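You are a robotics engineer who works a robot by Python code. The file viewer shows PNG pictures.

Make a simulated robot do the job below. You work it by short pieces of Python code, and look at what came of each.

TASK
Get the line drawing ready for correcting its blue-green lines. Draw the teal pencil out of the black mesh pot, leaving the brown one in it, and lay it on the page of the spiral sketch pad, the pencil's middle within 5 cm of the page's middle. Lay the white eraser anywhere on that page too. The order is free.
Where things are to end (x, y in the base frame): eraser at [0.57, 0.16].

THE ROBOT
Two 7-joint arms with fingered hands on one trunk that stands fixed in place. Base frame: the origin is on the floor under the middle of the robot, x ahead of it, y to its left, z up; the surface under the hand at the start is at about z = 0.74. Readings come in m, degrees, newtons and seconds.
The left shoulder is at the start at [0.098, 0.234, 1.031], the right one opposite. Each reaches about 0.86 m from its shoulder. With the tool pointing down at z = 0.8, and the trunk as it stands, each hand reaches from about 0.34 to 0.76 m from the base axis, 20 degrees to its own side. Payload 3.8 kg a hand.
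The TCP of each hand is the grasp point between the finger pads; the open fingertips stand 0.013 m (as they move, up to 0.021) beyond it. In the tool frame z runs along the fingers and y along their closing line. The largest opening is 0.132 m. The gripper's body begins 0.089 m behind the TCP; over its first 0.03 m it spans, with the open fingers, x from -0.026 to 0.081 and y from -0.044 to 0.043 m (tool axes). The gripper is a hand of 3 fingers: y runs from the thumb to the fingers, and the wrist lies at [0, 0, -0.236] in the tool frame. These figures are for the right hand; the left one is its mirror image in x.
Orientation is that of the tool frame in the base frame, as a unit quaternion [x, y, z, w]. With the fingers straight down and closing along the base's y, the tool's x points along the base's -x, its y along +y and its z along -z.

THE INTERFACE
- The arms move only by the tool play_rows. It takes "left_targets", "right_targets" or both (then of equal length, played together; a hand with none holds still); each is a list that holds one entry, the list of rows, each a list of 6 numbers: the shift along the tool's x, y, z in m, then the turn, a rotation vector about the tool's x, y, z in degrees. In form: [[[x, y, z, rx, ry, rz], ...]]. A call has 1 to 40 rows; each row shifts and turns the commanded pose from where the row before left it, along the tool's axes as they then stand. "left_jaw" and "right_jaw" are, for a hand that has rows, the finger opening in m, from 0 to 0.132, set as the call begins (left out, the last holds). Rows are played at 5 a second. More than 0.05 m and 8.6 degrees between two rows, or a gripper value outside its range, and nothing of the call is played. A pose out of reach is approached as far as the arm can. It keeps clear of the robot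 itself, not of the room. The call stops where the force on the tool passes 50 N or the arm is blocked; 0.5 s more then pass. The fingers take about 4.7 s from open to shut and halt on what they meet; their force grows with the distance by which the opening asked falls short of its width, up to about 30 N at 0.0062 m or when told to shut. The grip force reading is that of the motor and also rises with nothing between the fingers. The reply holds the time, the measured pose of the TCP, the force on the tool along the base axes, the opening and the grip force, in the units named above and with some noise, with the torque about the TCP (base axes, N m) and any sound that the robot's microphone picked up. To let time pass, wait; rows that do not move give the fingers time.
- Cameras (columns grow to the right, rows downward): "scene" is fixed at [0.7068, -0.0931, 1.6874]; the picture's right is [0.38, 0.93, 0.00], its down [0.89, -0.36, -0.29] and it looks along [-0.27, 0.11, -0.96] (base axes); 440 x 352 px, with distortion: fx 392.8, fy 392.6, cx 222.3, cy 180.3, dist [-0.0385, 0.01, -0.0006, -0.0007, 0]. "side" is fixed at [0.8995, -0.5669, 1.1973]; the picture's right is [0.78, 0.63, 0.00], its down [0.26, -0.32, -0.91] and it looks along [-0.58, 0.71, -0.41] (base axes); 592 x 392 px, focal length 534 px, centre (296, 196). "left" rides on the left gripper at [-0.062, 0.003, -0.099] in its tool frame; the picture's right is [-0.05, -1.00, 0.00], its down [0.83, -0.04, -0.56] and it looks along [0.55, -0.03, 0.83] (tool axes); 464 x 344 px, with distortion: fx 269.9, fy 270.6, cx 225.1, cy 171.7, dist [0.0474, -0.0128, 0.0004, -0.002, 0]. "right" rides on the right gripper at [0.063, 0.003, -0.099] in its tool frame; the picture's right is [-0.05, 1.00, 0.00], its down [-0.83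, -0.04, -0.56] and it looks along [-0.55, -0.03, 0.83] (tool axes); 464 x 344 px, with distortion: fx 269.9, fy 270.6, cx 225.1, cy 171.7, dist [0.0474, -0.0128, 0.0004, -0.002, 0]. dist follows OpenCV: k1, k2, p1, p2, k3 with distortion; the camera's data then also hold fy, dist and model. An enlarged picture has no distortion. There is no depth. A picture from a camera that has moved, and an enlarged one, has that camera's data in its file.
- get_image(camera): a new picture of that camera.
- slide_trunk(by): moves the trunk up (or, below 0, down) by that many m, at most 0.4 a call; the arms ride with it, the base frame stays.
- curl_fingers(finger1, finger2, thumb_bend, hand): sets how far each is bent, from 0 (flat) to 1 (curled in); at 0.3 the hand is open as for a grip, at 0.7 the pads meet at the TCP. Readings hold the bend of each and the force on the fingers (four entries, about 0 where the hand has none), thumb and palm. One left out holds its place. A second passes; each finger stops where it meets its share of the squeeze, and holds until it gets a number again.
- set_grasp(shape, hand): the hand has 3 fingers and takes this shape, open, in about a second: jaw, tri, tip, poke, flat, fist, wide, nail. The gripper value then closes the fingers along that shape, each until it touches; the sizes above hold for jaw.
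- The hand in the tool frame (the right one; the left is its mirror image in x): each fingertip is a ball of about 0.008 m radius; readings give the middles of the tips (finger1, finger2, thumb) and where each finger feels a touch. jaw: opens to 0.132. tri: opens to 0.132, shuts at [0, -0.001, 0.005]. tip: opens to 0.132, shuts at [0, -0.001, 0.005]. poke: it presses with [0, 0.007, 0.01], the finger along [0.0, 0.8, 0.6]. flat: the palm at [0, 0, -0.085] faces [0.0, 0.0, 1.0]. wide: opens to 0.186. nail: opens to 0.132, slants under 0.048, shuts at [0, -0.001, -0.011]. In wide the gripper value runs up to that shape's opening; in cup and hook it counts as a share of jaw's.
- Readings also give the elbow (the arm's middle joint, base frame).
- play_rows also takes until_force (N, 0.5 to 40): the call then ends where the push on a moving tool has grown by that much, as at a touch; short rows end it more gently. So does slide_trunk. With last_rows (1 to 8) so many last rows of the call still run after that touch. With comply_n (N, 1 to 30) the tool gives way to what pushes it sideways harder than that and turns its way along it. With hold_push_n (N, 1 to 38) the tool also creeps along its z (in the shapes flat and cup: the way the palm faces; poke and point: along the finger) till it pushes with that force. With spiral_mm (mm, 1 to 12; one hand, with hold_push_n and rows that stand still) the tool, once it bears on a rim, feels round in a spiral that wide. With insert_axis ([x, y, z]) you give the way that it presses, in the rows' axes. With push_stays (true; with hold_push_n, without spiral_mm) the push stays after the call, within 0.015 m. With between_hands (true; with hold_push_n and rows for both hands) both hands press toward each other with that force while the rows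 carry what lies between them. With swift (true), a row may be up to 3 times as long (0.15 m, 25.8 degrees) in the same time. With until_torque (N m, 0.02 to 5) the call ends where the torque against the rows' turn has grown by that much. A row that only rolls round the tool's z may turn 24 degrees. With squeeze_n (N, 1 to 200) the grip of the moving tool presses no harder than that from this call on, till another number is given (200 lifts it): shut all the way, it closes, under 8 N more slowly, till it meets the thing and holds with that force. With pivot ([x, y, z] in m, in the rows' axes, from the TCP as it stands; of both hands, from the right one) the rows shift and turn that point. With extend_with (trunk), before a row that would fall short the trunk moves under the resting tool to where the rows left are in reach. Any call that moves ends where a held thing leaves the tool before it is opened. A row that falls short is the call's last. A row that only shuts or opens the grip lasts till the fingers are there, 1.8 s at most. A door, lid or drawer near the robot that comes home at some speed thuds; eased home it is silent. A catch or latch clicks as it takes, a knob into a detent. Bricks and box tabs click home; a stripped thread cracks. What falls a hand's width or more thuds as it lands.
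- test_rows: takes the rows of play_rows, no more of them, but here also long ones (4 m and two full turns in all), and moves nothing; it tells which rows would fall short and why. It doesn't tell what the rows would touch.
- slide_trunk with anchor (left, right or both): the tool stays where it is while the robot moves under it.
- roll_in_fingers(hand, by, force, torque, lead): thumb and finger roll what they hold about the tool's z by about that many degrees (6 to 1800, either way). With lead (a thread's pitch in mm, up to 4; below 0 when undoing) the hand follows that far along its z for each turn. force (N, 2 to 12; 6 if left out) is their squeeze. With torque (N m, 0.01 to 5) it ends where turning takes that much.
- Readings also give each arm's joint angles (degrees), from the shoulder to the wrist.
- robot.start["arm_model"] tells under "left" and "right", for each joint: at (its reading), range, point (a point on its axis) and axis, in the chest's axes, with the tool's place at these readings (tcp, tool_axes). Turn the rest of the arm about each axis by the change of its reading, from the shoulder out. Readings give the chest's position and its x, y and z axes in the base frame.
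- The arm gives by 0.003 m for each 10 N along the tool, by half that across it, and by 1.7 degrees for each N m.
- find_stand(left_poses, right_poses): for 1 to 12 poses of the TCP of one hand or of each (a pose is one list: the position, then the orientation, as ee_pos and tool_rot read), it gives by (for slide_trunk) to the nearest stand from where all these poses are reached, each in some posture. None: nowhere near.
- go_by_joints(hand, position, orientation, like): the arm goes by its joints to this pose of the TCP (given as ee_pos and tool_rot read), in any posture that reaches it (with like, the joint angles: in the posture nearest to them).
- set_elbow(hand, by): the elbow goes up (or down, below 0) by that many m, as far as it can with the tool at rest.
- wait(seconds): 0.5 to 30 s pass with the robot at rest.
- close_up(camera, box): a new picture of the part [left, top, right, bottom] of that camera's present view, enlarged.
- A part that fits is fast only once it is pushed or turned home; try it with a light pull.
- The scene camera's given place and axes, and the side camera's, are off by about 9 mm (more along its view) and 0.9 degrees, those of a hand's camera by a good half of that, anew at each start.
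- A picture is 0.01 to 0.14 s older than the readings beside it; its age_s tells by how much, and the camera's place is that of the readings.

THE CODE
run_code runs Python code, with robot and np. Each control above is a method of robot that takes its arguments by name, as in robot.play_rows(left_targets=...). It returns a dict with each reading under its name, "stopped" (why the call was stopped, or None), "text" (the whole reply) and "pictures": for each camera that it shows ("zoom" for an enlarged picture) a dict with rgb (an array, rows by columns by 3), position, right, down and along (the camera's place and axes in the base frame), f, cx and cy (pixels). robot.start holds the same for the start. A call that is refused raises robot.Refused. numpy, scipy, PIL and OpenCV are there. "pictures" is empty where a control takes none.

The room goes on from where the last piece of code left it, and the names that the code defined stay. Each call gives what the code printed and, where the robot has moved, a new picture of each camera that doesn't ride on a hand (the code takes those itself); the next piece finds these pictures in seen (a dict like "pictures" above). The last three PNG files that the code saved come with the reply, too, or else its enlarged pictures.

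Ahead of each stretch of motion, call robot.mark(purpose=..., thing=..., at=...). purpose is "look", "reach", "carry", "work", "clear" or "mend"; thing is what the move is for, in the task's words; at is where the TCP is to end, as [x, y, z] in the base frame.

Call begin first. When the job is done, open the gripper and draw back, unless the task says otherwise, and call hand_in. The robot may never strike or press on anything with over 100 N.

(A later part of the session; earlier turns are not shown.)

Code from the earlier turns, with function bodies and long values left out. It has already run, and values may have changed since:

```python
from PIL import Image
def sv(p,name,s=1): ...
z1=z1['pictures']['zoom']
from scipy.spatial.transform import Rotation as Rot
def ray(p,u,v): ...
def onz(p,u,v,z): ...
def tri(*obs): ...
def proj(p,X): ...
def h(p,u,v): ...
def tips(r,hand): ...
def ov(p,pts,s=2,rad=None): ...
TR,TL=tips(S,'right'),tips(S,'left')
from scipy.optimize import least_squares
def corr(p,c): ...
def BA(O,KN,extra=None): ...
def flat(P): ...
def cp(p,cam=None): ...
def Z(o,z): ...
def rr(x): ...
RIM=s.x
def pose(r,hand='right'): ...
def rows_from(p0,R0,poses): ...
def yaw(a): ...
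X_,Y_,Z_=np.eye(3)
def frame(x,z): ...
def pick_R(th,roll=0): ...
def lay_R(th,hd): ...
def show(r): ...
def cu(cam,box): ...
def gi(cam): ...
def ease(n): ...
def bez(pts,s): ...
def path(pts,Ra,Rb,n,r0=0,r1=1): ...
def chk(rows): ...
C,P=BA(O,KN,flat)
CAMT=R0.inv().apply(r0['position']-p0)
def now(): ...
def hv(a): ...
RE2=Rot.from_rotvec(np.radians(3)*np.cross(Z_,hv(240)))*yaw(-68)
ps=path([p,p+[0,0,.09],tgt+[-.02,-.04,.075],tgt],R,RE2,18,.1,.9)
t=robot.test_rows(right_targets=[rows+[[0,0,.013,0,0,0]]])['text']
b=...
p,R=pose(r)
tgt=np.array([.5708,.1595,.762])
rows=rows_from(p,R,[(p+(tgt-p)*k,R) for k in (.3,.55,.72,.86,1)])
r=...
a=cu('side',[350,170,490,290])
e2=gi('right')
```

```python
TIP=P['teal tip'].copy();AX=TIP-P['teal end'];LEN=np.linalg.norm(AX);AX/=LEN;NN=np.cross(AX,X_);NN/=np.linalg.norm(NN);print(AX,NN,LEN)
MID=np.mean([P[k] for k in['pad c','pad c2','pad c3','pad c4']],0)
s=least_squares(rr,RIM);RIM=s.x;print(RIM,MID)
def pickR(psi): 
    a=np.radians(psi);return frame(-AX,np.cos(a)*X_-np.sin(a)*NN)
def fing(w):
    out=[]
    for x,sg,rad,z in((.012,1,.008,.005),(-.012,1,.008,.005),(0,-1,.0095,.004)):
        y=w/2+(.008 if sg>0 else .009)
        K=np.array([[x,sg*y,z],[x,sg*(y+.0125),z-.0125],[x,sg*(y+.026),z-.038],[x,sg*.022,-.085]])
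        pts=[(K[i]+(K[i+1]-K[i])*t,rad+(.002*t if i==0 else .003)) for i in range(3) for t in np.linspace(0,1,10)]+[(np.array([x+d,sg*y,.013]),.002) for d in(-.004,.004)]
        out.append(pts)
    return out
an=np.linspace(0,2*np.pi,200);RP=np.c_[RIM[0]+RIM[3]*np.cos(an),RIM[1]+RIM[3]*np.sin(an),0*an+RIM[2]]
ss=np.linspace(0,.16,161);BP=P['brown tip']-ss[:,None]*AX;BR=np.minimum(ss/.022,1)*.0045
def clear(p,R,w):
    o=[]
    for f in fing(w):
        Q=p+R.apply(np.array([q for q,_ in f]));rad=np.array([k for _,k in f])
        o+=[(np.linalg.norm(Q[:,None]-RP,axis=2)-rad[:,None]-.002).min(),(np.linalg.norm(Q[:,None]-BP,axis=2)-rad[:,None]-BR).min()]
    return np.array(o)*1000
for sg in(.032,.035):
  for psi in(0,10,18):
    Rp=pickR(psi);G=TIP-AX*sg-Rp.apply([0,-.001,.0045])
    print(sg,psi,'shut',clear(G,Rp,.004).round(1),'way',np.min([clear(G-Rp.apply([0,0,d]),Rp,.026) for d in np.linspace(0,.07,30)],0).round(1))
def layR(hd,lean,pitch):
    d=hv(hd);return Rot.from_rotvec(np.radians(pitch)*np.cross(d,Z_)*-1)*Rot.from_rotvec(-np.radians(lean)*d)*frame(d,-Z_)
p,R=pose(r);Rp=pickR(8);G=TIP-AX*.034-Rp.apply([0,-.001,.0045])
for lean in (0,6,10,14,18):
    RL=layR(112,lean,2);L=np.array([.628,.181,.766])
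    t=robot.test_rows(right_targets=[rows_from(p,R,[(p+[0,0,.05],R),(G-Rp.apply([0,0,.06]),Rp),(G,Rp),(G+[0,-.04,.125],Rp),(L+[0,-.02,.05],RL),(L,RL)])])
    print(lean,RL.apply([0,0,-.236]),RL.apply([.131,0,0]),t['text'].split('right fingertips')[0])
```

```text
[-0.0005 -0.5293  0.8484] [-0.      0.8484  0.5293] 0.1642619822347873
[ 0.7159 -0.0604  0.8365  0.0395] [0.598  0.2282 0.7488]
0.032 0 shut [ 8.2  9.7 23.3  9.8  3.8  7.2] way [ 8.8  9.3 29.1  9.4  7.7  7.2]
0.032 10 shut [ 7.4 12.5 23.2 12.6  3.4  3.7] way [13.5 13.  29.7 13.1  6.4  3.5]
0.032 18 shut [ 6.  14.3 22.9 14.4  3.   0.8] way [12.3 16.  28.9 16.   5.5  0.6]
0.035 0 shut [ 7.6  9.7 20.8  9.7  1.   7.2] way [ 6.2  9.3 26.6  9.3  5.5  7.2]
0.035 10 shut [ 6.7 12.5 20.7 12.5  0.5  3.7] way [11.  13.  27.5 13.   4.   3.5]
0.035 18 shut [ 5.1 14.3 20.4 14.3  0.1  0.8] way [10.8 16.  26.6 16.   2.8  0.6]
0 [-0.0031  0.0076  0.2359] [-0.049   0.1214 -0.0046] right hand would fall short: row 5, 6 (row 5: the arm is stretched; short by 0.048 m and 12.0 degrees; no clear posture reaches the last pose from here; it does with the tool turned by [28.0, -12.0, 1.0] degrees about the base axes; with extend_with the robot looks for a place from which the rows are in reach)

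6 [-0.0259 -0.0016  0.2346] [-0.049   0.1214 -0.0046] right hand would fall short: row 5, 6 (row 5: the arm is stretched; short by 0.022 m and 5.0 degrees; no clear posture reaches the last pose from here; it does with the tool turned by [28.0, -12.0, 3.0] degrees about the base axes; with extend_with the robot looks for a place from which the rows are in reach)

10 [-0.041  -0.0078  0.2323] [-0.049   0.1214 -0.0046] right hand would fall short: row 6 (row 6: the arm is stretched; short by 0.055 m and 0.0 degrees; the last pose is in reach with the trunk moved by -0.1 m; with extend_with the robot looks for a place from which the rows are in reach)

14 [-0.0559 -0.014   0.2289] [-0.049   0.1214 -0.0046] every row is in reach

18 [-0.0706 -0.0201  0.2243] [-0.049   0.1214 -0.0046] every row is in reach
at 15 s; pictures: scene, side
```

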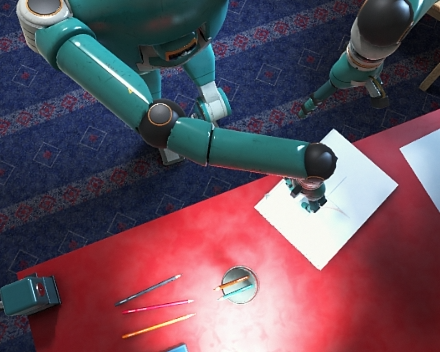

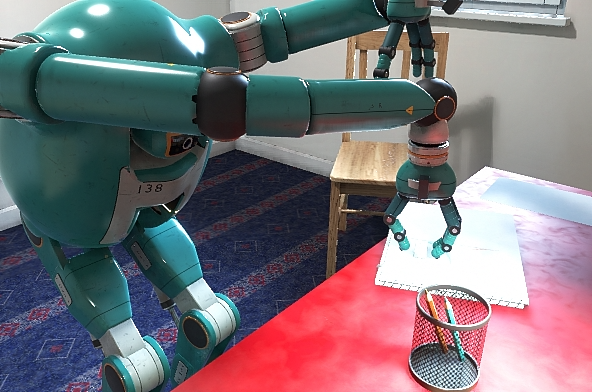

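```python
Rp=pickR(2);G=TIP-AX*.032-Rp.apply([0,-.001,.0045]);PRE=G-Rp.apply([0,0,.05]);print(G,PRE)
p,R=pose(r)
ps=path([p,p+[0,0,.11],[.58,-.03,.87],[.57,PRE[1],.865],PRE],R,Rp,27,.12,.95)
rows=rows_from(p,R,ps);chk(rows)
ok=True
for q,Q in ps:
    w=q+Q.apply([0,0,-.236]);c=q+Q.apply([.085,0,-.11]);cl=clear(q,Q,.03).min();dl=min(np.linalg.norm(q+Q.apply([0,0,-k])-TL[2]) for k in(.1,.17,.236))
    ok&=cl>7 and dl>.09 and c[2]>.775
    print(q,w,c[2].round(3),cl.round(0),round(dl,3))
t=robot.test_rows(right_targets=[rows+[[0,0,.05,0,0,0]]])['text'];print(t,ok)
if t.startswith('every') and ok and np.linalg.norm(np.array(rows)[:,3:],axis=1).max()<8.6:
    robot.mark(purpose='reach',thing='teal pencil',at=[float(v) for v in G])
    r=robot.play_rows(right_targets=[rows],right_jaw=.024);show(r)
    r3=r;k1=cu('side',[330,230,510,350]);k2=gi('right');k3=cu('scene',[180,225,270,310])
    ov(cp(k1),[P['teal tip'],P['brown tip'],*tips(r,'right')],2).save('a.png');ov(cp(k2),[P['teal tip'],P['brown tip'],P['teal cone base'],*tips(r,'right')],2).save('b.png');ov(cp(k3),[P['teal tip'],P['brown tip'],*tips(r,'right')],2).save('c.png')
```

```text
[ 0.7224 -0.0993  0.8544] [ 0.6724 -0.0978  0.8553]
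rows 27 max step 0.0209 6.55
[0.57   0.1606 0.7674] [0.5638 0.1506 1.0031] 0.88 194.0 0.1
[0.57   0.1605 0.771 ] [0.5638 0.1504 1.0067] 0.883 194.0 0.099
[0.57   0.1599 0.777 ] [0.5638 0.1498 1.0127] 0.889 193.0 0.1
[0.5701 0.1583 0.7851] [0.5629 0.1486 1.0208] 0.897 192.0 0.1
[0.5703 0.1549 0.7949] [0.5589 0.1468 1.0305] 0.906 190.0 0.098
[0.5706 0.149  0.8059] [0.5516 0.1435 1.0411] 0.915 185.0 0.095
[0.571 0.14  0.817] [0.5414 0.1382 1.0511] 0.922 178.0 0.091
[0.5715 0.1279 0.8274] [0.5284 0.1305 1.0594] 0.928 169.0 0.085
[0.5722 0.1131 0.8365] [0.513  0.1206 1.0649] 0.931 158.0 0.081
[0.5731 0.0962 0.8443] [0.4957 0.1088 1.0669] 0.931 146.0 0.081
[0.5741 0.0777 0.8506] [0.4772 0.0952 1.0651] 0.928 132.0 0.086
[0.5754 0.058  0.8556] [0.4581 0.0799 1.0592] 0.922 118.0 0.097
[0.577  0.0377 0.8594] [0.4394 0.0631 1.0495] 0.913 106.0 0.113
[0.5791 0.0172 0.8621] [0.4221 0.045  1.036 ] 0.902 95.0 0.132
[ 0.5818 -0.0033  0.8638] [0.4069 0.0259 1.0195] 0.89 86.0 0.153
[ 0.5856 -0.0232  0.8646] [0.3949 0.006  1.0005] 0.876 79.0 0.176
[ 0.5907 -0.0421  0.8646] [ 0.3867 -0.0141  0.98  ] 0.862 73.0 0.2
[ 0.5978 -0.0593  0.864 ] [ 0.3832 -0.0335  0.9587] 0.847 66.0 0.223
[ 0.6072 -0.0739  0.8628] [ 0.3846 -0.0509  0.9377] 0.833 55.0 0.243
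[ 0.6189 -0.0846  0.8612] [ 0.3906 -0.065   0.9178] 0.821 44.0 0.26
[ 0.6314 -0.0914  0.8597] [ 0.3995 -0.0751  0.9001] 0.81 33.0 0.274
[ 0.6432 -0.095   0.8583] [ 0.4091 -0.082   0.8852] 0.801 24.0 0.284
[ 0.6534 -0.0967  0.8572] [ 0.4182 -0.0864  0.8736] 0.794 17.0 0.291
[ 0.6616 -0.0975  0.8564] [ 0.4259 -0.0892  0.8654] 0.789 14.0 0.296
[ 0.6676 -0.0977  0.8558] [ 0.4317 -0.0905  0.8609] 0.786 12.0 0.299
[ 0.6712 -0.0978  0.8554] [ 0.4353 -0.0908  0.8598] 0.785 11.0 0.299
[ 0.6724 -0.0978  0.8553] [ 0.4365 -0.0908  0.8597] 0.785 11.0 0.299
every row is in reach
right fingertips at the last pose, as now bent (base frame): [[0.729, -0.071, 0.857], [0.729, -0.084, 0.877], [0.727, -0.121, 0.839]] False
at 15 s; pictures: scene, side
```

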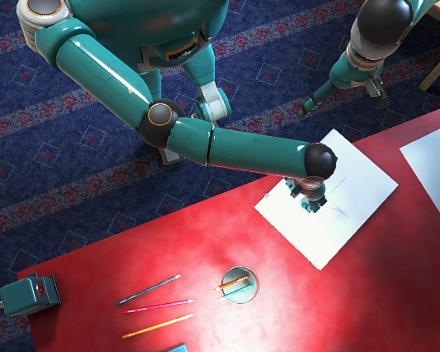

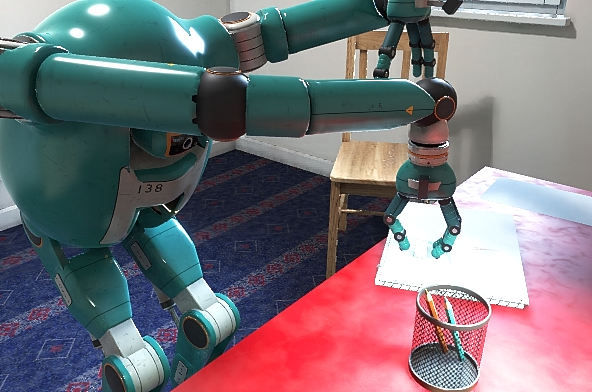

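```python
ps=path([p,p+[0,0,.10],[.58,-.03,.865],[.57,PRE[1],.865],PRE],R,Rp,27,.24,.97)
rows=rows_from(p,R,ps);chk(rows)
M=np.array([[clear(q,Q,.026).min(),min(np.linalg.norm(q+Q.apply([0,0,-k])-TL[2]) for k in(.1,.17,.236)),(q+Q.apply([.085,0,-.11]))[2]] for q,Q in ps]).min(0);print(M)
t=robot.test_rows(right_targets=[rows+[[0,0,.05,0,0,0]]])['text'];print(t)
if t.startswith('every') and (M>[7,.09,.775]).all() and np.linalg.norm(np.array(rows)[:,3:],axis=1).max()<8.6:
    robot.mark(purpose='reach',thing='teal pencil',at=[float(v) for v in G])
    r=robot.play_rows(right_targets=[rows],right_jaw=.026);show(r)
    r3=r;k1=cu('side',[330,230,510,350]);k2=gi('right');k3=cu('scene',[180,225,270,310])
    ov(cp(k1),[P['teal tip'],P['brown tip'],*tips(r,'right')],2).save('a.png');ov(cp(k2),[P['teal tip'],P['brown tip'],P['teal cone base'],*tips(r,'right')],2).save('b.png');ov(cp(k3),[P['teal tip'],P['brown tip'],*tips(r,'right')],2).save('c.png')
```

```text
rows 27 max step 0.0206 7.44
[9.6697 0.0994 0.7852]
every row is in reach
right fingertips at the last pose, as now bent (base frame): [[0.729, -0.071, 0.857], [0.729, -0.084, 0.877], [0.726, -0.121, 0.84]]
stopped None t 20.9
right_ee_pos: [0.6745, -0.098, 0.855]
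right_tool_rot: [0.205, 0.686, 0.182, 0.674]
right_contact_force: [-0.5, 0.1, 0.7]
right_torque: [0.0, 0.04, -0.02]
right_width: 0.0264
right_grip_force: 0.1
right_shape: tip
right_bend: [0.62, 0.62, 0.62]
right_finger forces: [0.0, 0.0, 0.0, 0.0, 0.1, 0.1]
right_fingertips: [[0.0121, 0.0207, 0.0046], [-0.0118, 0.021, 0.005], [-0.0006, -0.0224, 0.0033]]
right_joint angles: [121.4, 46.6, -115.9, 109.7, -5.3, -90.6, 70.7]
right_elbow: [0.4092, -0.3207, 1.0492]
right joints allow a turn about the tool's z of: [220.0, -270.0]
trunk travel left (down, up): [-0.326, 0.156]
chest position: [0.0509, -0.0006, 1.0265]
at 21 s; pictures: scene, side, a.png, b.png, c.png
```

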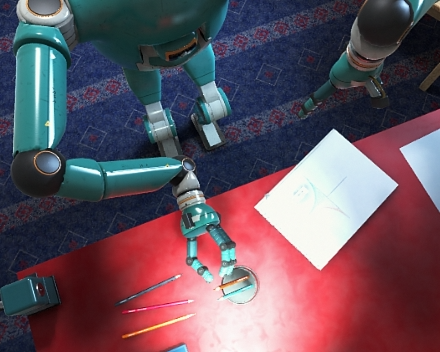

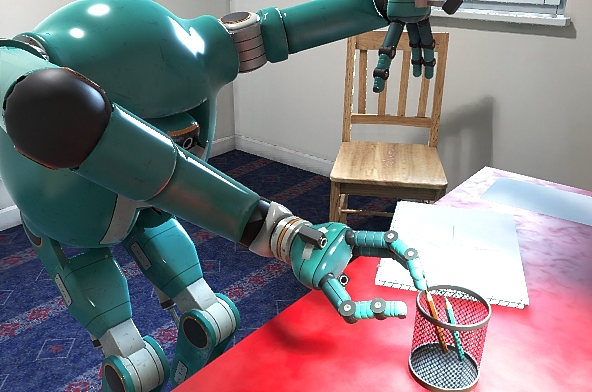

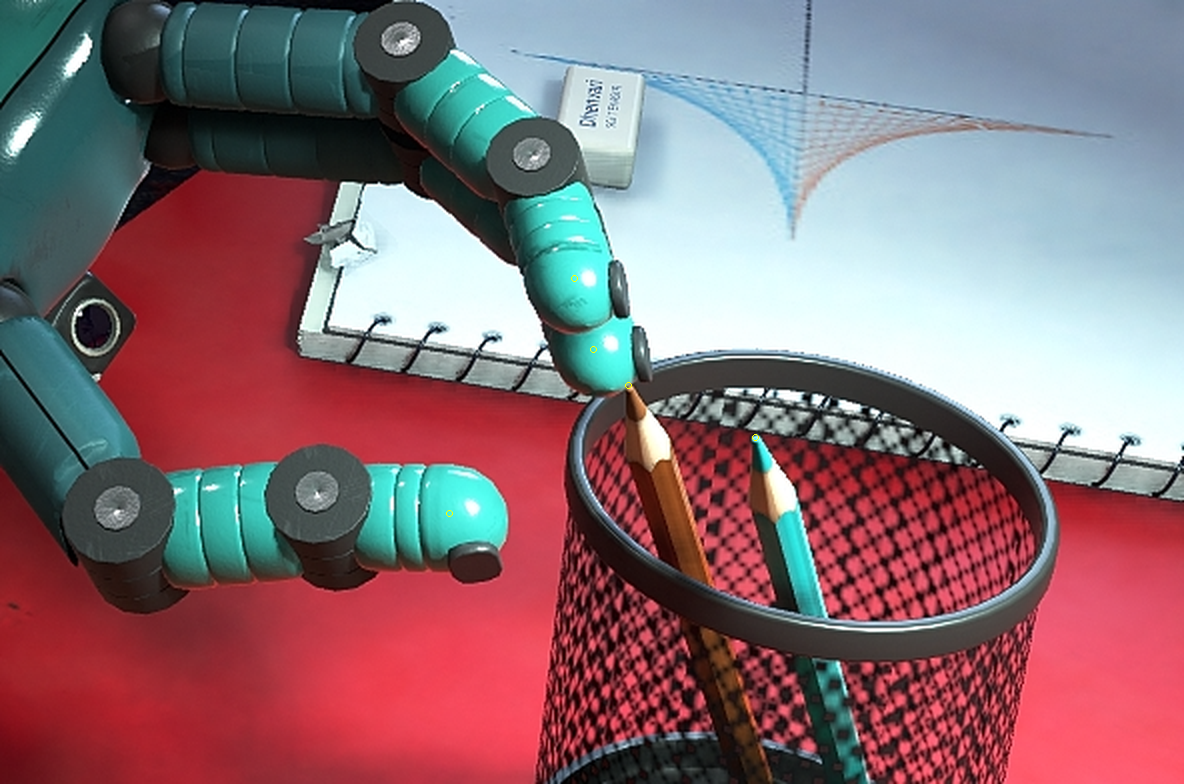

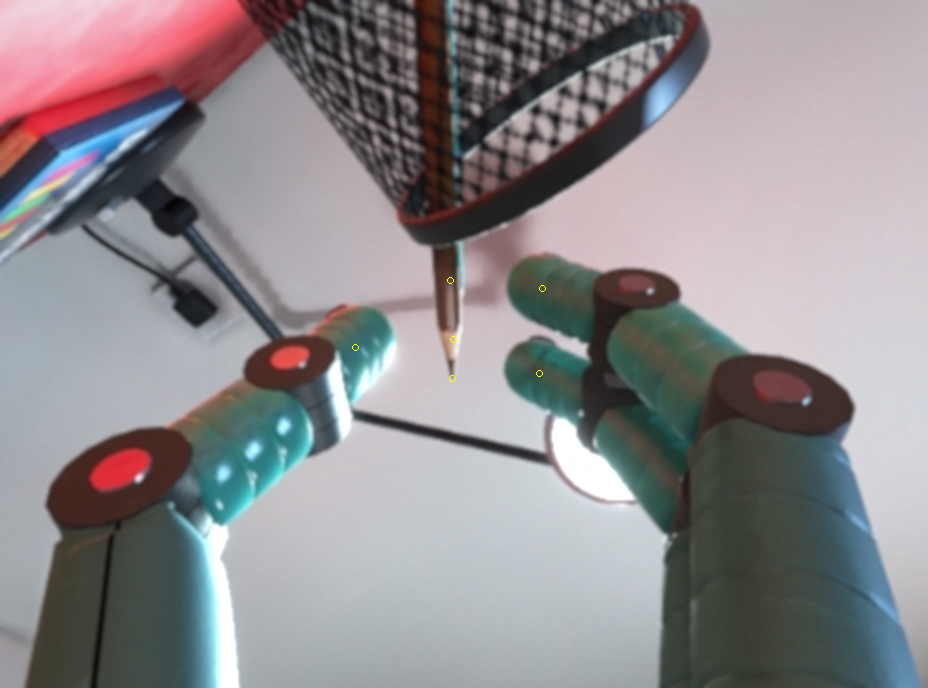

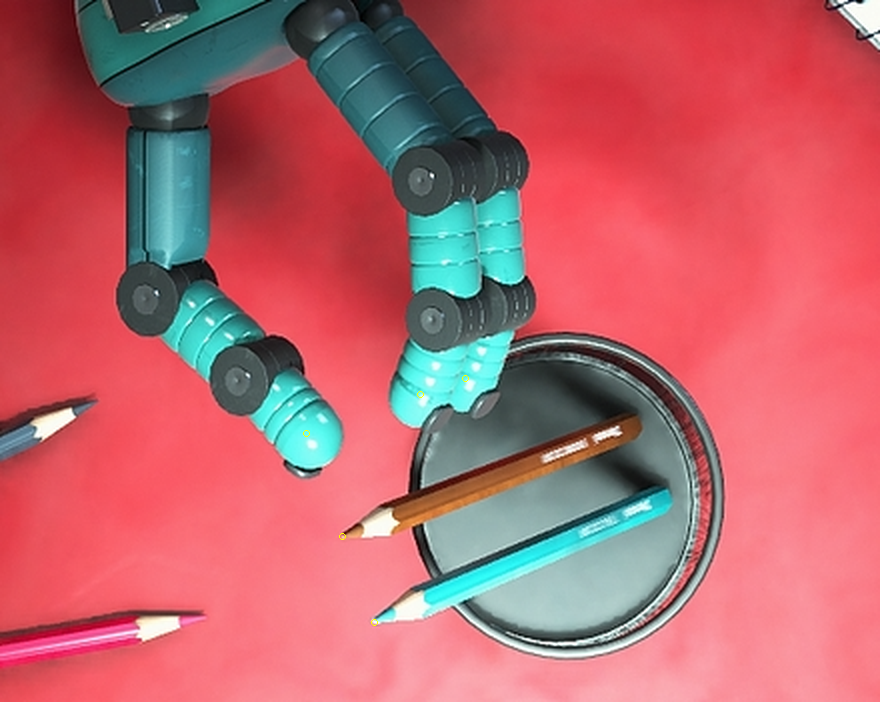

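```python
def ct(*obs): return tri(*[(cp(p),u,v) for p,u,v in obs])
F2,e=ct(h(k3,418,398),h(k1,572,281));TH,e2_=ct(h(k3,309,433),h(k1,455,517));TT,e3=ct(h(k3,375,622),h(k1,756,438))
print(F2,e,TH,e2_,TT,e3);print(tips(r,'right'))
p,R=pose(r);print('tip rel f2',R.inv().apply(TT-F2),'rel thumb',R.inv().apply(TT-TH),'axis',R.inv().apply(AX),'G',R.inv().apply(G-p),(R.inv()*Rp).as_rotvec(degrees=True))
d=R.inv().apply(G-p)
dz=np.mean([R.inv().apply(TT-AX*.02-F2)[2],d[2]]);print(dz)
if abs(dz-d[2])<.0015:
    d[2]=dz;k=np.diff(np.r_[0,ease(7)])
    r=robot.play_rows(right_targets=[[[*(d*j).tolist(),0,0,0] for j in k]]);show(r)
    k1=cu('side',[380,245,510,350]);k2=cu('right',[140,90,310,220]);k3=cu('scene',[195,250,265,315])
    ov(cp(k1),[P['teal tip'],P['brown tip'],*tips(r,'right')],2).save('a.png');ov(cp(k2),[P['teal tip'],P['brown tip'],P['teal cone base'],*tips(r,'right')],2).save('b.png');ov(cp(k3),[P['teal tip'],P['brown tip'],*tips(r,'right')],2).save('c.png')
```

```text
[ 0.6807 -0.0876  0.8762] [0.0003, 0.0003] [ 0.6773 -0.1167  0.8428] [0.0003, 0.0003] [ 0.7268 -0.1169  0.8807] [0.0, 0.0]
[[ 0.6798 -0.0742  0.8555]
 [ 0.6803 -0.0865  0.876 ]
 [ 0.677  -0.1174  0.8436]]
tip rel f2 [-0.0197 -0.0209  0.0468] rel thumb [-0.0328  0.0215  0.0485] axis [-1.     -0.0035 -0.0078] G [-0.0005  0.0003  0.0479] [-0.0594 -0.4183  0.1998]
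0.04739939914974864
stopped None t 22.7
right_ee_pos: [0.7204, -0.0978, 0.8547]
right_tool_rot: [0.206, 0.684, 0.181, 0.676]
right_contact_force: [0.4, 0.4, -0.7]
right_torque: [-0.01, -0.01, 0.0]
right_width: 0.0264
right_grip_force: 0.1
right_shape: tip
right_bend: [0.62, 0.62, 0.62]
right_finger forces: [0.1, 0.0, 0.0, 0.0, 0.0, 0.0]
right_fingertips: [[0.0121, 0.0207, 0.0046], [-0.0118, 0.021, 0.005], [-0.0006, -0.0224, 0.0033]]
right_joint angles: [121.4, 45.1, -115.6, 99.6, -4.8, -82.1, 71.4]
right_elbow: [0.4135, -0.3134, 1.047]
right joints allow a turn about the tool's z of: [230.0, -270.0]
trunk travel left (down, up): [-0.326, 0.156]
chest position: [0.0509, -0.0006, 1.0262]
at 23 s; pictures: scene, side, a.png, b.png, c.png
```

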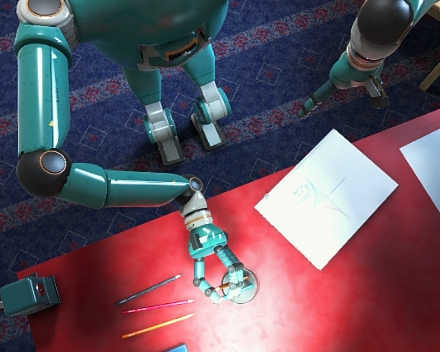

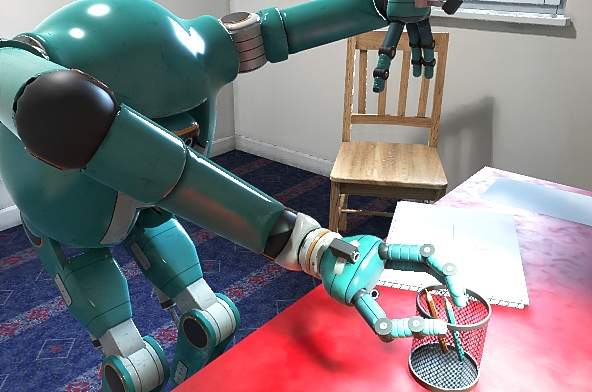

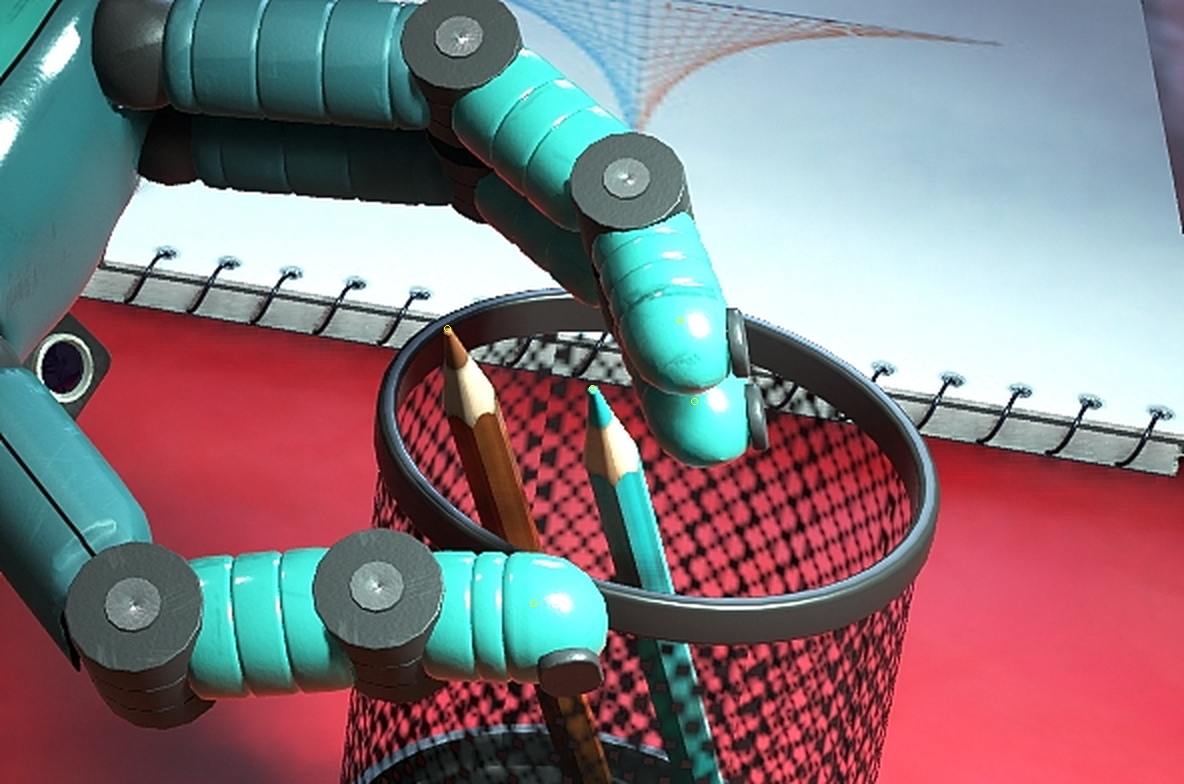

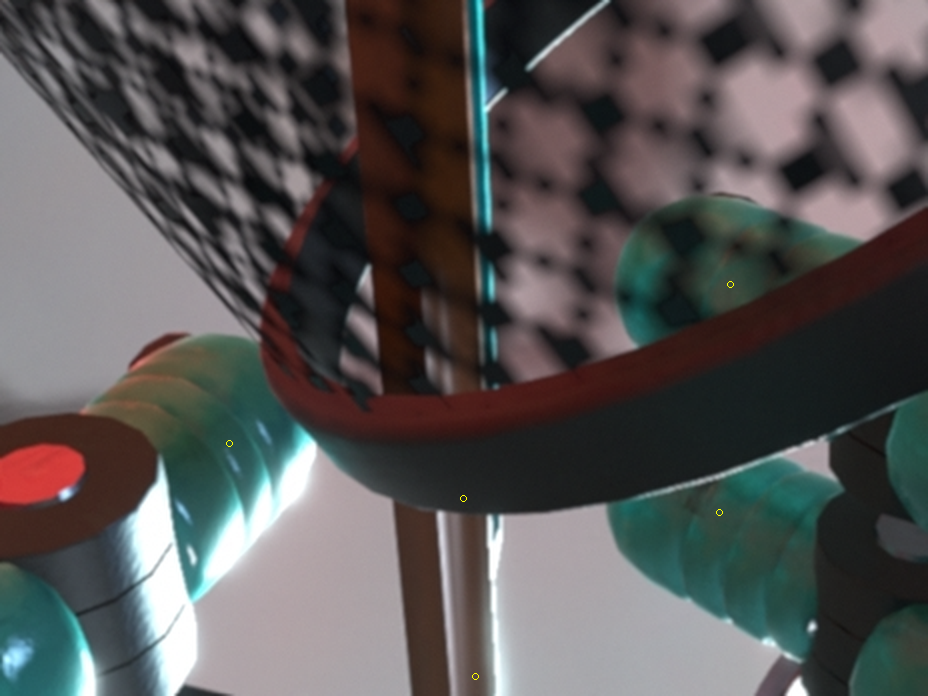

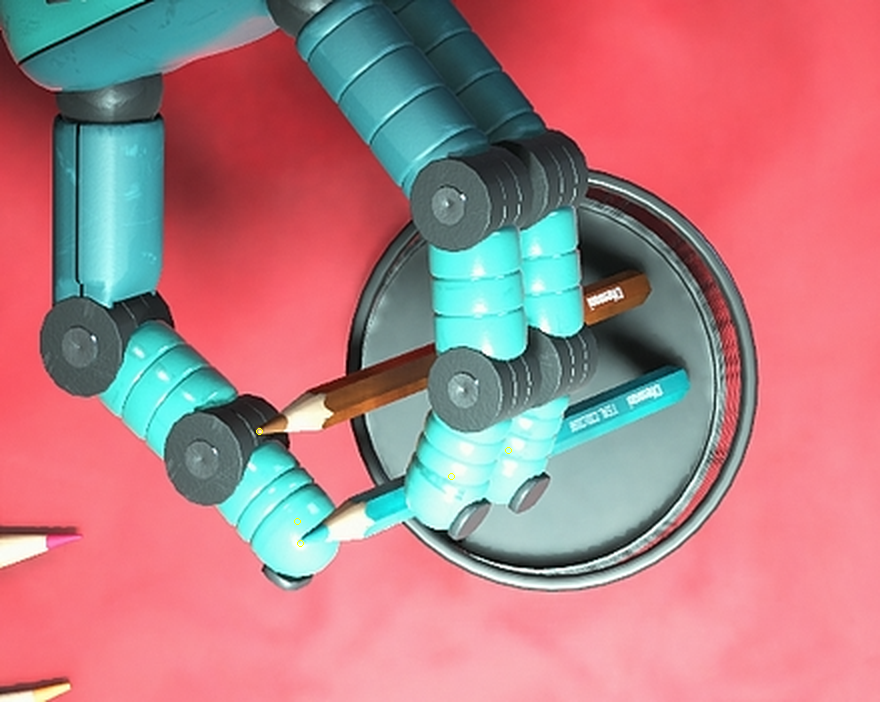

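```python
F2,e=ct(h(k3,445,491),h(k1,679,335));TH,e2_=ct(h(k3,295,533),h(k1,542,613))
p,R=pose(r);a_=R.inv().apply(TT-AX*.02-F2);b_=R.inv().apply(TT-AX*.032-TH);print(a_,b_,e,e2_)
m=(a_+b_)/2;print(m)
if abs(m[2])<.0013 and abs(m[1])<.002:
    r=robot.play_rows(right_targets=[[[0]*6]*4],right_jaw=0,squeeze_n=7);show(r)
    k1=cu('side',[380,245,510,350]);k2=cu('right',[140,90,310,220]);k3=cu('scene',[195,250,265,315])
    ov(cp(k1),[P['teal tip'],P['brown tip']],2).save('a.png');ov(cp(k3),[P['teal tip'],P['brown tip']],2).save('c.png')
```

```text
[ 0.0002 -0.021  -0.0001] [0.001  0.0211 0.0013] [0.0004, 0.0004] [0.0, 0.0]
[0.0006 0.0001 0.0006]
stopped None t 24.7
right_ee_pos: [0.7203, -0.0976, 0.8547]
right_tool_rot: [0.205, 0.684, 0.182, 0.676]
right_contact_force: [0.0, -0.4, 0.4]
right_mean force: [-0.12, 0.04, -0.08]
right_torque: [0.02, 0.01, 0.0]
right_width: 0.0027
right_grip_force: 6.9
right_shape: tip
right_bend: [0.7, 0.7, 0.68]
right_finger forces: [3.9, 3.0, 0.0, 0.1, 6.8, 0.0]
right_fingertips: [[0.0116, 0.0079, 0.0059], [-0.012, 0.0081, 0.0048], [-0.0007, -0.0126, 0.0038]]
right_touch: [[0.0117, 0.0023, 0.0051], [-0.0125, 0.002, 0.005], [-0.0004, -0.0054, 0.0039]]
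right_joint angles: [121.4, 45.1, -115.6, 99.6, -4.8, -82.1, 71.4]
right_elbow: [0.4135, -0.3134, 1.047]
right joints allow a turn about the tool's z of: [230.0, -270.0]
trunk travel left (down, up): [-0.326, 0.156]
chest position: [0.0509, -0.0006, 1.0262]
at 25 s; pictures: scene, side, a.png, c.png
```

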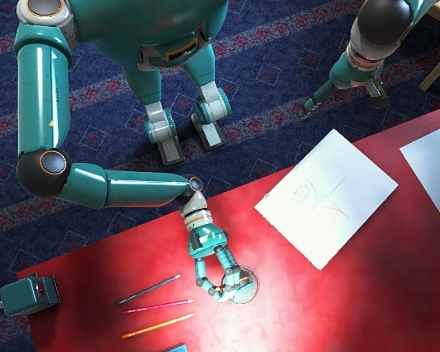

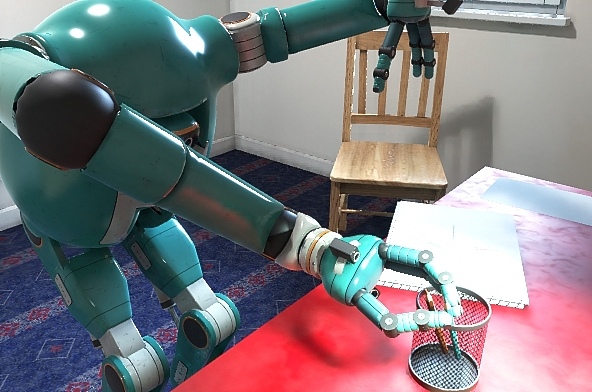

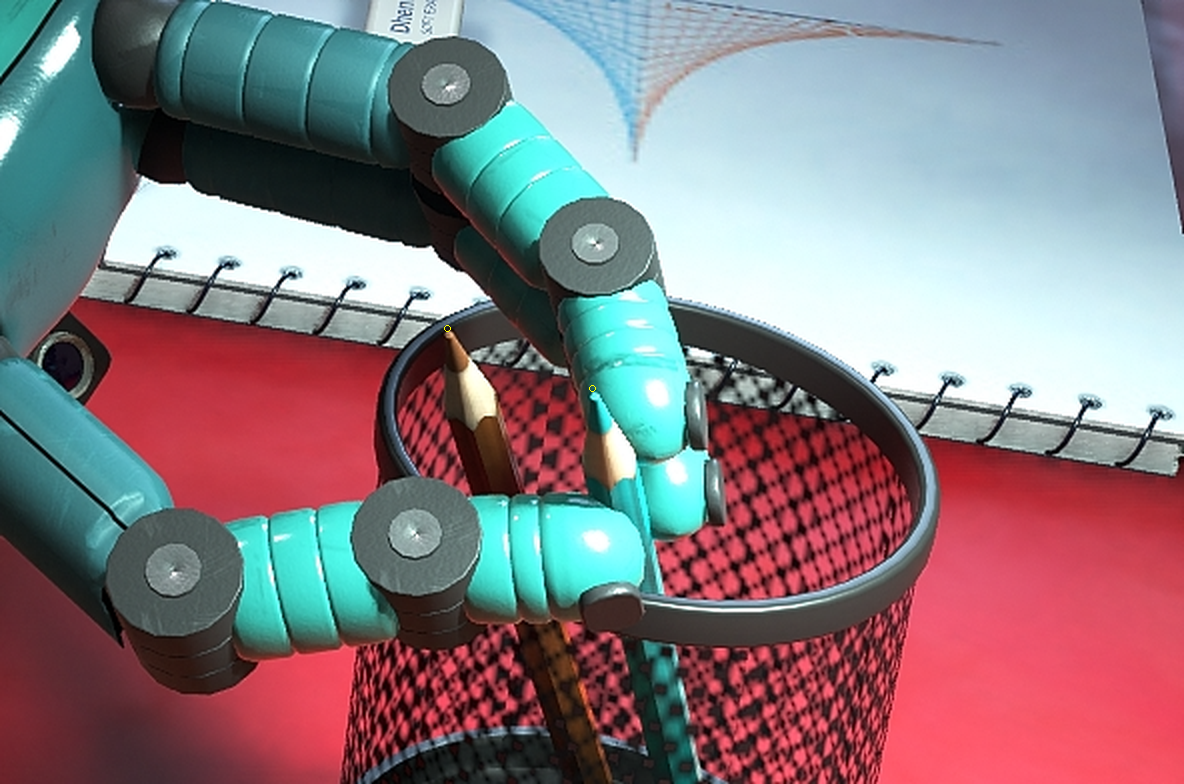

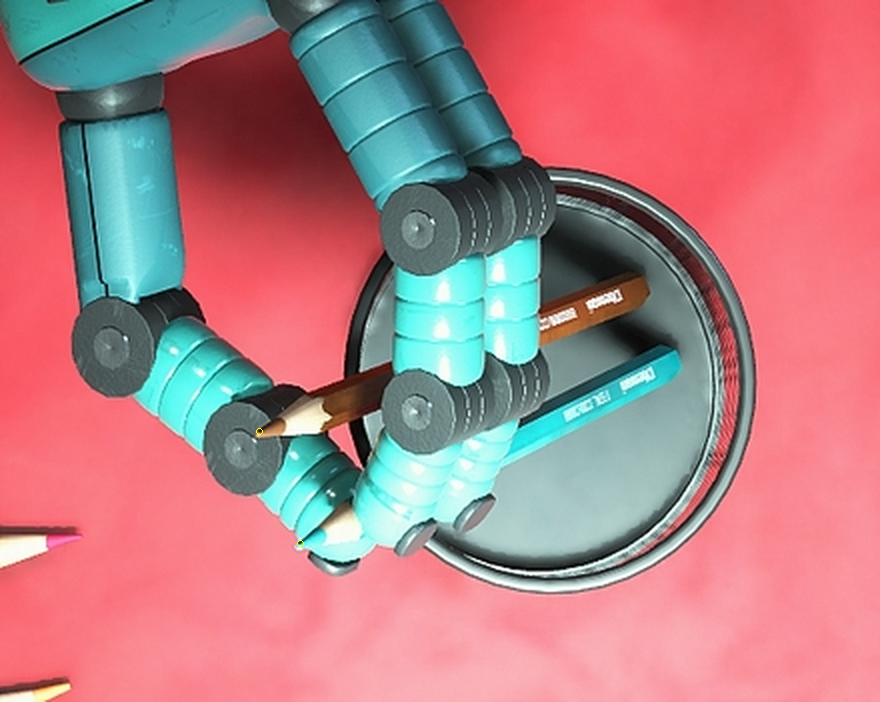

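```python
p,R=pose(r);OUT=p+[.002,-.032,.13]
ps=path([p,p+AX*.07+NN*.006,OUT],R,R,11)
print(np.array([clear(q,Q,.004) for q,Q in ps]).min(0))
rows=rows_from(p,R,ps);chk(rows)
robot.mark(purpose='carry',thing='teal pencil',at=[float(v) for v in OUT])
r=robot.play_rows(right_targets=[rows]);show(r)
k1=cu('side',[350,150,560,330]);k2=gi('right');k3=cu('scene',[175,255,265,335])
sv(k1,'a.png',2);sv(k2,'b.png',2);sv(k3,'c.png',2)
```

```text
[10.8727 10.2887 26.0605 10.7422  5.2516  3.2267]
rows 11 max step 0.0192 0.0
stopped None t 27.2
right_ee_pos: [0.7223, -0.1312, 0.981]
right_tool_rot: [0.207, 0.685, 0.182, 0.675]
right_contact_force: [0.4, -0.6, -0.5]
right_torque: [0.0, -0.02, 0.01]
right_width: 0.0028
right_grip_force: 7.2
right_shape: tip
right_bend: [0.7, 0.7, 0.68]
right_finger forces: [3.6, 3.2, 0.0, 0.1, 6.8, 0.0]
right_fingertips: [[0.0119, 0.0083, 0.0044], [-0.012, 0.0081, 0.0048], [0.0004, -0.0115, 0.0042]]
right_touch: [[0.0096, 0.0022, 0.0049], [-0.0106, 0.0028, 0.0041], [-0.0002, -0.0046, 0.0039]]
right_joint angles: [134.6, 58.6, -112.3, 109.5, 4.2, -75.2, 62.0]
right_elbow: [0.3803, -0.3645, 1.1274]
right joints allow a turn about the tool's z of: [250.0, -260.0]
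trunk travel left (down, up): [-0.326, 0.156]
chest position: [0.0509, -0.0006, 1.0262]
at 27 s; pictures: scene, side, a.png, b.png, c.png
```

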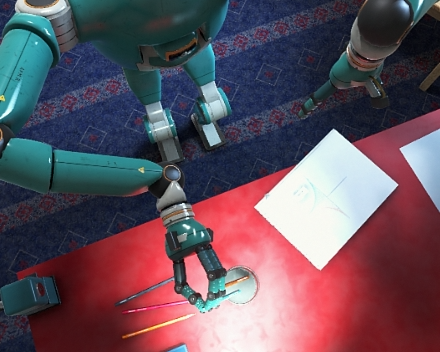

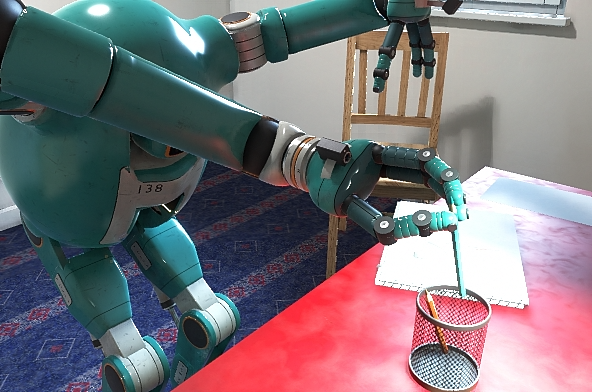

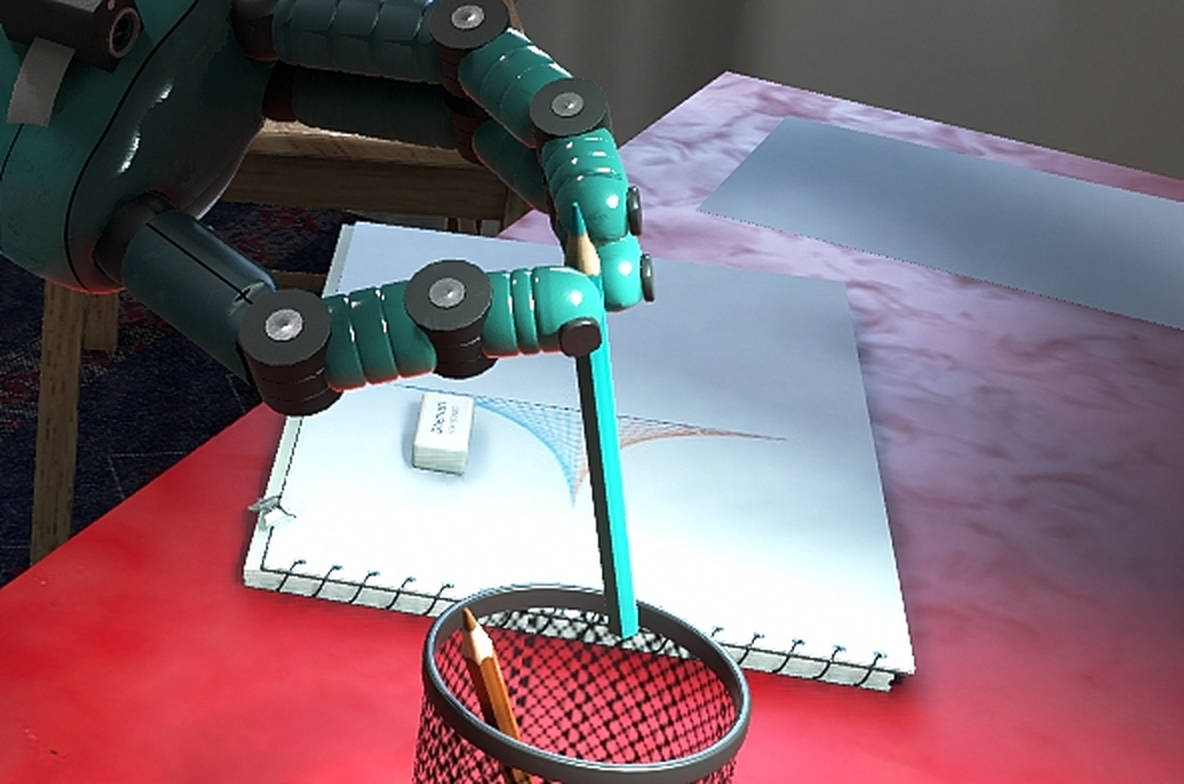

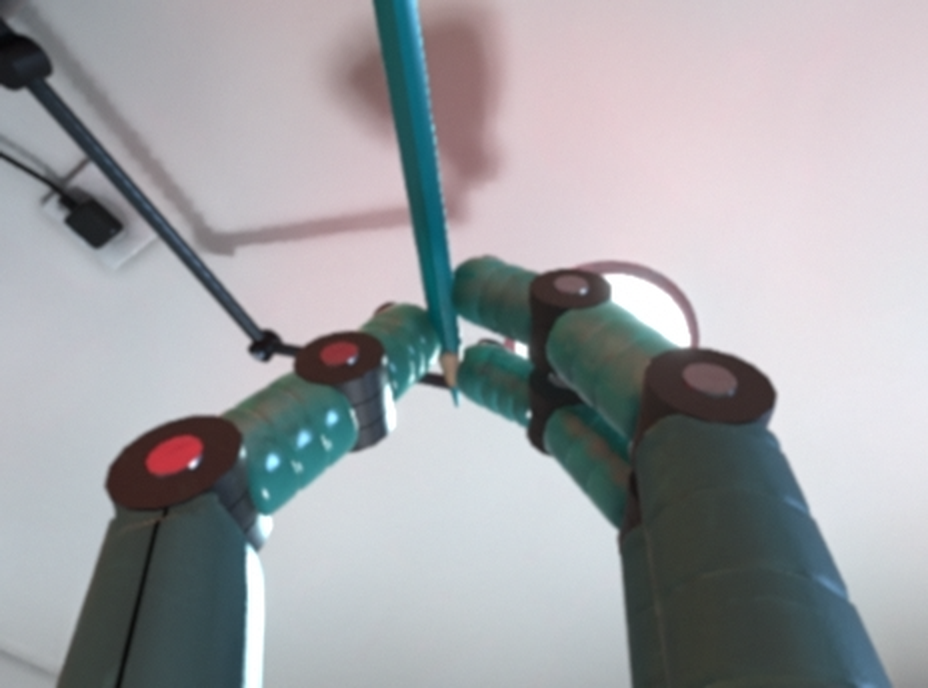

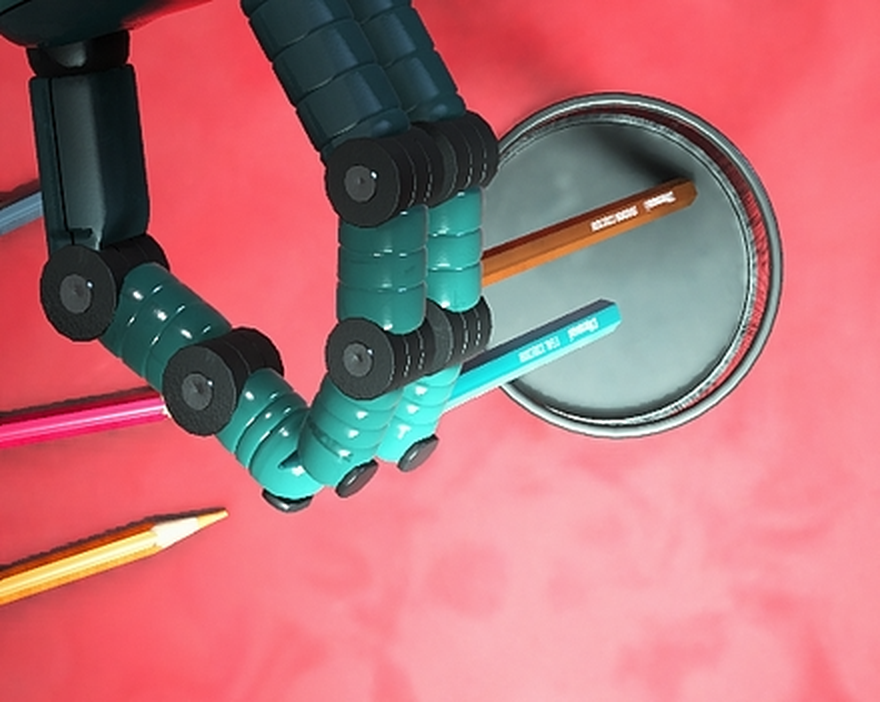

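```python
p,R=pose(r)
E,e=ct(h(k3,615,311),h(k1,625,631));T,e_=ct(h(k1,576,203),h(k2,457,406))
Et,Tt=R.inv().apply(E-p),R.inv().apply(T-p);print(E,e,T,e_,Et,Tt,np.linalg.norm(E-T))
dt=(Et-Tt)/np.linalg.norm(Et-Tt);RPn=frame(dt,Z_-dt*dt[2]);Mt=(Et+Tt)/2
def plan(hd,lean,pitch,mid,n=26):
    RL=layR(hd,lean,pitch)*RPn.inv();L=np.r_[mid,0]-RL.apply(Mt)
    low=min(RL.apply(x)[2] for x in[[.004,-.014,.0148],[.016,.008,.015]]);L[2]=.7505-low
    H=L+[0,0,.012]
    ps=path([p,p+[-.02,.12,0],H+[0,-.03,.11],H],R,RL,n,0,.88)
    rows=rows_from(p,R,ps+[(L-[0,0,.004],RL)]);chk(rows)
    t=robot.test_rows(right_targets=[rows])['text'].split('right fingertips')[0]
    print(hd,lean,L,'end',L+RL.apply(Et),'tip',L+RL.apply(Tt),'wrist',L+RL.apply([0,0,-.236]),np.linalg.norm(L+RL.apply([0,0,-.236])-[.098,-.234,1.031]),t)
    return ps,rows[:-1],L,RL,t
for hd,lean,mid in[(112,14,[.609,.226]),(112,12,[.609,.226]),(112,10,[.61,.218]),(115,12,[.608,.22]),(115,8,[.612,.212])]: o=plan(hd,lean,3,mid)
for q,Q in o[0]: print(q,q+Q.apply(Et),q+Q.apply([0,0,-.236]))
```

```text
[ 0.7263 -0.0658  0.8563] [0.0001, 0.0001] [ 0.7294 -0.1434  1.0018] [0.0002, 0.0002] [ 0.1404 -0.0103  0.0049] [-0.0241  0.0009  0.0069] 0.1649174450147429
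rows 27 max step 0.0239 5.7
112 14 [0.6298 0.172  0.7685] end [0.5782 0.3023 0.7545] tip [0.6398 0.1497 0.7631] wrist [0.5713 0.1644 0.997 ] 0.619619602180488 every row is in reach

rows 27 max step 0.0239 5.79
112 12 [0.63   0.1721 0.7681] end [0.5782 0.3023 0.7541] tip [0.6398 0.1497 0.7627] wrist [0.579  0.1676 0.9985] 0.6274129453999241 right hand would fall short: row 25 (row 25: the arm is stretched; short by 0.004 m and 0.0 degrees; the last pose is in reach with the trunk moved by -0.05 m; with extend_with the robot looks for a place from which the rows are in reach)

rows 27 max step 0.0236 5.88
112 10 [0.6313 0.1642 0.7677] end [0.5792 0.2943 0.7537] tip [0.6408 0.1417 0.7623] wrist [0.5876 0.1628 0.9997] 0.6309981330575158 right hand would fall short: row 23, 27 (row 23: the arm is stretched; short by 0.01 m and 0.0 degrees; the last pose is in reach with the trunk moved by -0.05 m; with extend_with the robot looks for a place from which the rows are in reach)

rows 27 max step 0.0237 5.73
115 12 [0.6318 0.1673 0.7681] end [0.5732 0.2946 0.7541] tip [0.6428 0.1454 0.7627] wrist [0.5811 0.1601 0.9985] 0.6242666105085782 every row is in reach

rows 27 max step 0.0233 5.91
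115 8 [0.6363 0.1595 0.7673] end [0.5772 0.2866 0.7533] tip [0.6468 0.1374 0.7619] wrist [0.6001 0.1593 1.0006] 0.638525453088973 right hand would fall short: row 21, 22, 24 (row 21: the arm is stretched; short by 0.007 m and 1.0 degrees; the last pose is in reach with the trunk moved by -0.15 m; with extend_with the robot looks for a place from which the rows are in reach)

[ 0.7221 -0.1298  0.981 ] [ 0.7254 -0.0641  0.8564] [ 0.4863 -0.1222  0.988 ]
[ 0.7213 -0.1257  0.9809] [ 0.7228 -0.059   0.8568] [ 0.4858 -0.1167  0.9924]
[ 0.7201 -0.1188  0.9807] [ 0.7184 -0.0507  0.8574] [ 0.4851 -0.1077  0.9995]
[ 0.7182 -0.1095  0.98  ] [ 0.7123 -0.0391  0.8581] [ 0.4844 -0.0956  1.009 ]
[ 0.7157 -0.0977  0.9787] [ 0.7046 -0.0246  0.8588] [ 0.4841 -0.0806  1.0204]
[ 0.7125 -0.0839  0.9766] [ 0.6955 -0.0075  0.8594] [ 0.4843 -0.0633  1.0331]
[ 0.7085 -0.0682  0.9733] [0.6851 0.012  0.8599] [ 0.4854 -0.0443  1.0465]
[ 0.7038 -0.0511  0.9687] [0.6738 0.0334 0.86  ] [ 0.4878 -0.0241  1.0599]
[ 0.6985 -0.0328  0.9627] [0.6619 0.0562 0.8598] [ 0.4917 -0.0035  1.0727]
[ 0.6926 -0.0138  0.9552] [0.6499 0.08   0.859 ] [0.4973 0.017  1.084 ]
[0.6863 0.0056 0.9462] [0.6381 0.1041 0.8578] [0.5044 0.0368 1.0933]
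[0.6797 0.025  0.9358] [0.6268 0.1282 0.8557] [0.513  0.0556 1.1   ]
[0.6731 0.044  0.924 ] [0.6165 0.1516 0.8528] [0.5229 0.0729 1.1037]
[0.6667 0.0623 0.9111] [0.6073 0.1739 0.849 ] [0.5336 0.0885 1.1042]
[0.6605 0.0795 0.8972] [0.5994 0.1947 0.844 ] [0.5447 0.1024 1.1016]
[0.6549 0.0953 0.8826] [0.5929 0.2136 0.8379] [0.5558 0.1143 1.096 ]
[0.6499 0.1096 0.8676] [0.5878 0.2305 0.8306] [0.5664 0.1244 1.0879]
[0.6457 0.122  0.8526] [0.5839 0.245  0.8225] [0.5762 0.1328 1.0779]
[0.6423 0.1324 0.8379] [0.5812 0.257  0.8135] [0.5847 0.1395 1.0666]
[0.6398 0.1409 0.8239] [0.5795 0.2667 0.8042] [0.5917 0.1449 1.055 ]
[0.6381 0.1475 0.8113] [0.5784 0.2741 0.7948] [0.5968 0.1491 1.0436]
[0.637  0.1524 0.8003] [0.5779 0.2794 0.7857] [0.5998 0.1526 1.0333]
[0.6365 0.1558 0.7913] [0.5775 0.2829 0.7773] [0.6004 0.1556 1.0245]
[0.6363 0.1579 0.7847] [0.5773 0.2851 0.7707] [0.6002 0.1577 1.018 ]
[0.6363 0.1591 0.7807] [0.5772 0.2863 0.7667] [0.6001 0.1589 1.0139]
[0.6363 0.1595 0.7793] [0.5772 0.2866 0.7653] [0.6001 0.1593 1.0126]
at 27 s; pictures: scene, side
```

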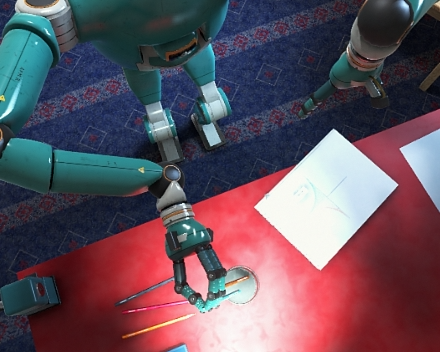

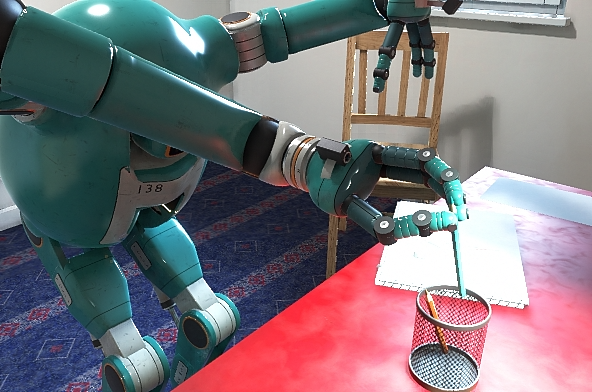

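```python
import time
q1=robot.close_up(camera='right',box=[175,120,295,215]);time.sleep(.3)
q2=robot.close_up(camera='right',box=[175,120,295,215]);print(q1['text'],q2['text'])
m1,m2=q1['pictures']['zoom'],q2['pictures']['zoom'];m1['cam']=m2['cam']='right'
Image.fromarray(np.hstack([np.array(ov(cp(m),[T,*tips(r,'right')],2)) for m in(m1,m2)])).save('a.png')
k3b=cu('scene',[205,255,275,315]);Image.fromarray(np.hstack([z1['rgb'],k3b['rgb']])).resize((1760,702),Image.LANCZOS).save('b.png')
```

```text
3.68 times; it has an f, cx and cy of its own 3.68 times; it has an f, cx and cy of its own
at 27 s; pictures: a.png, b.png
```

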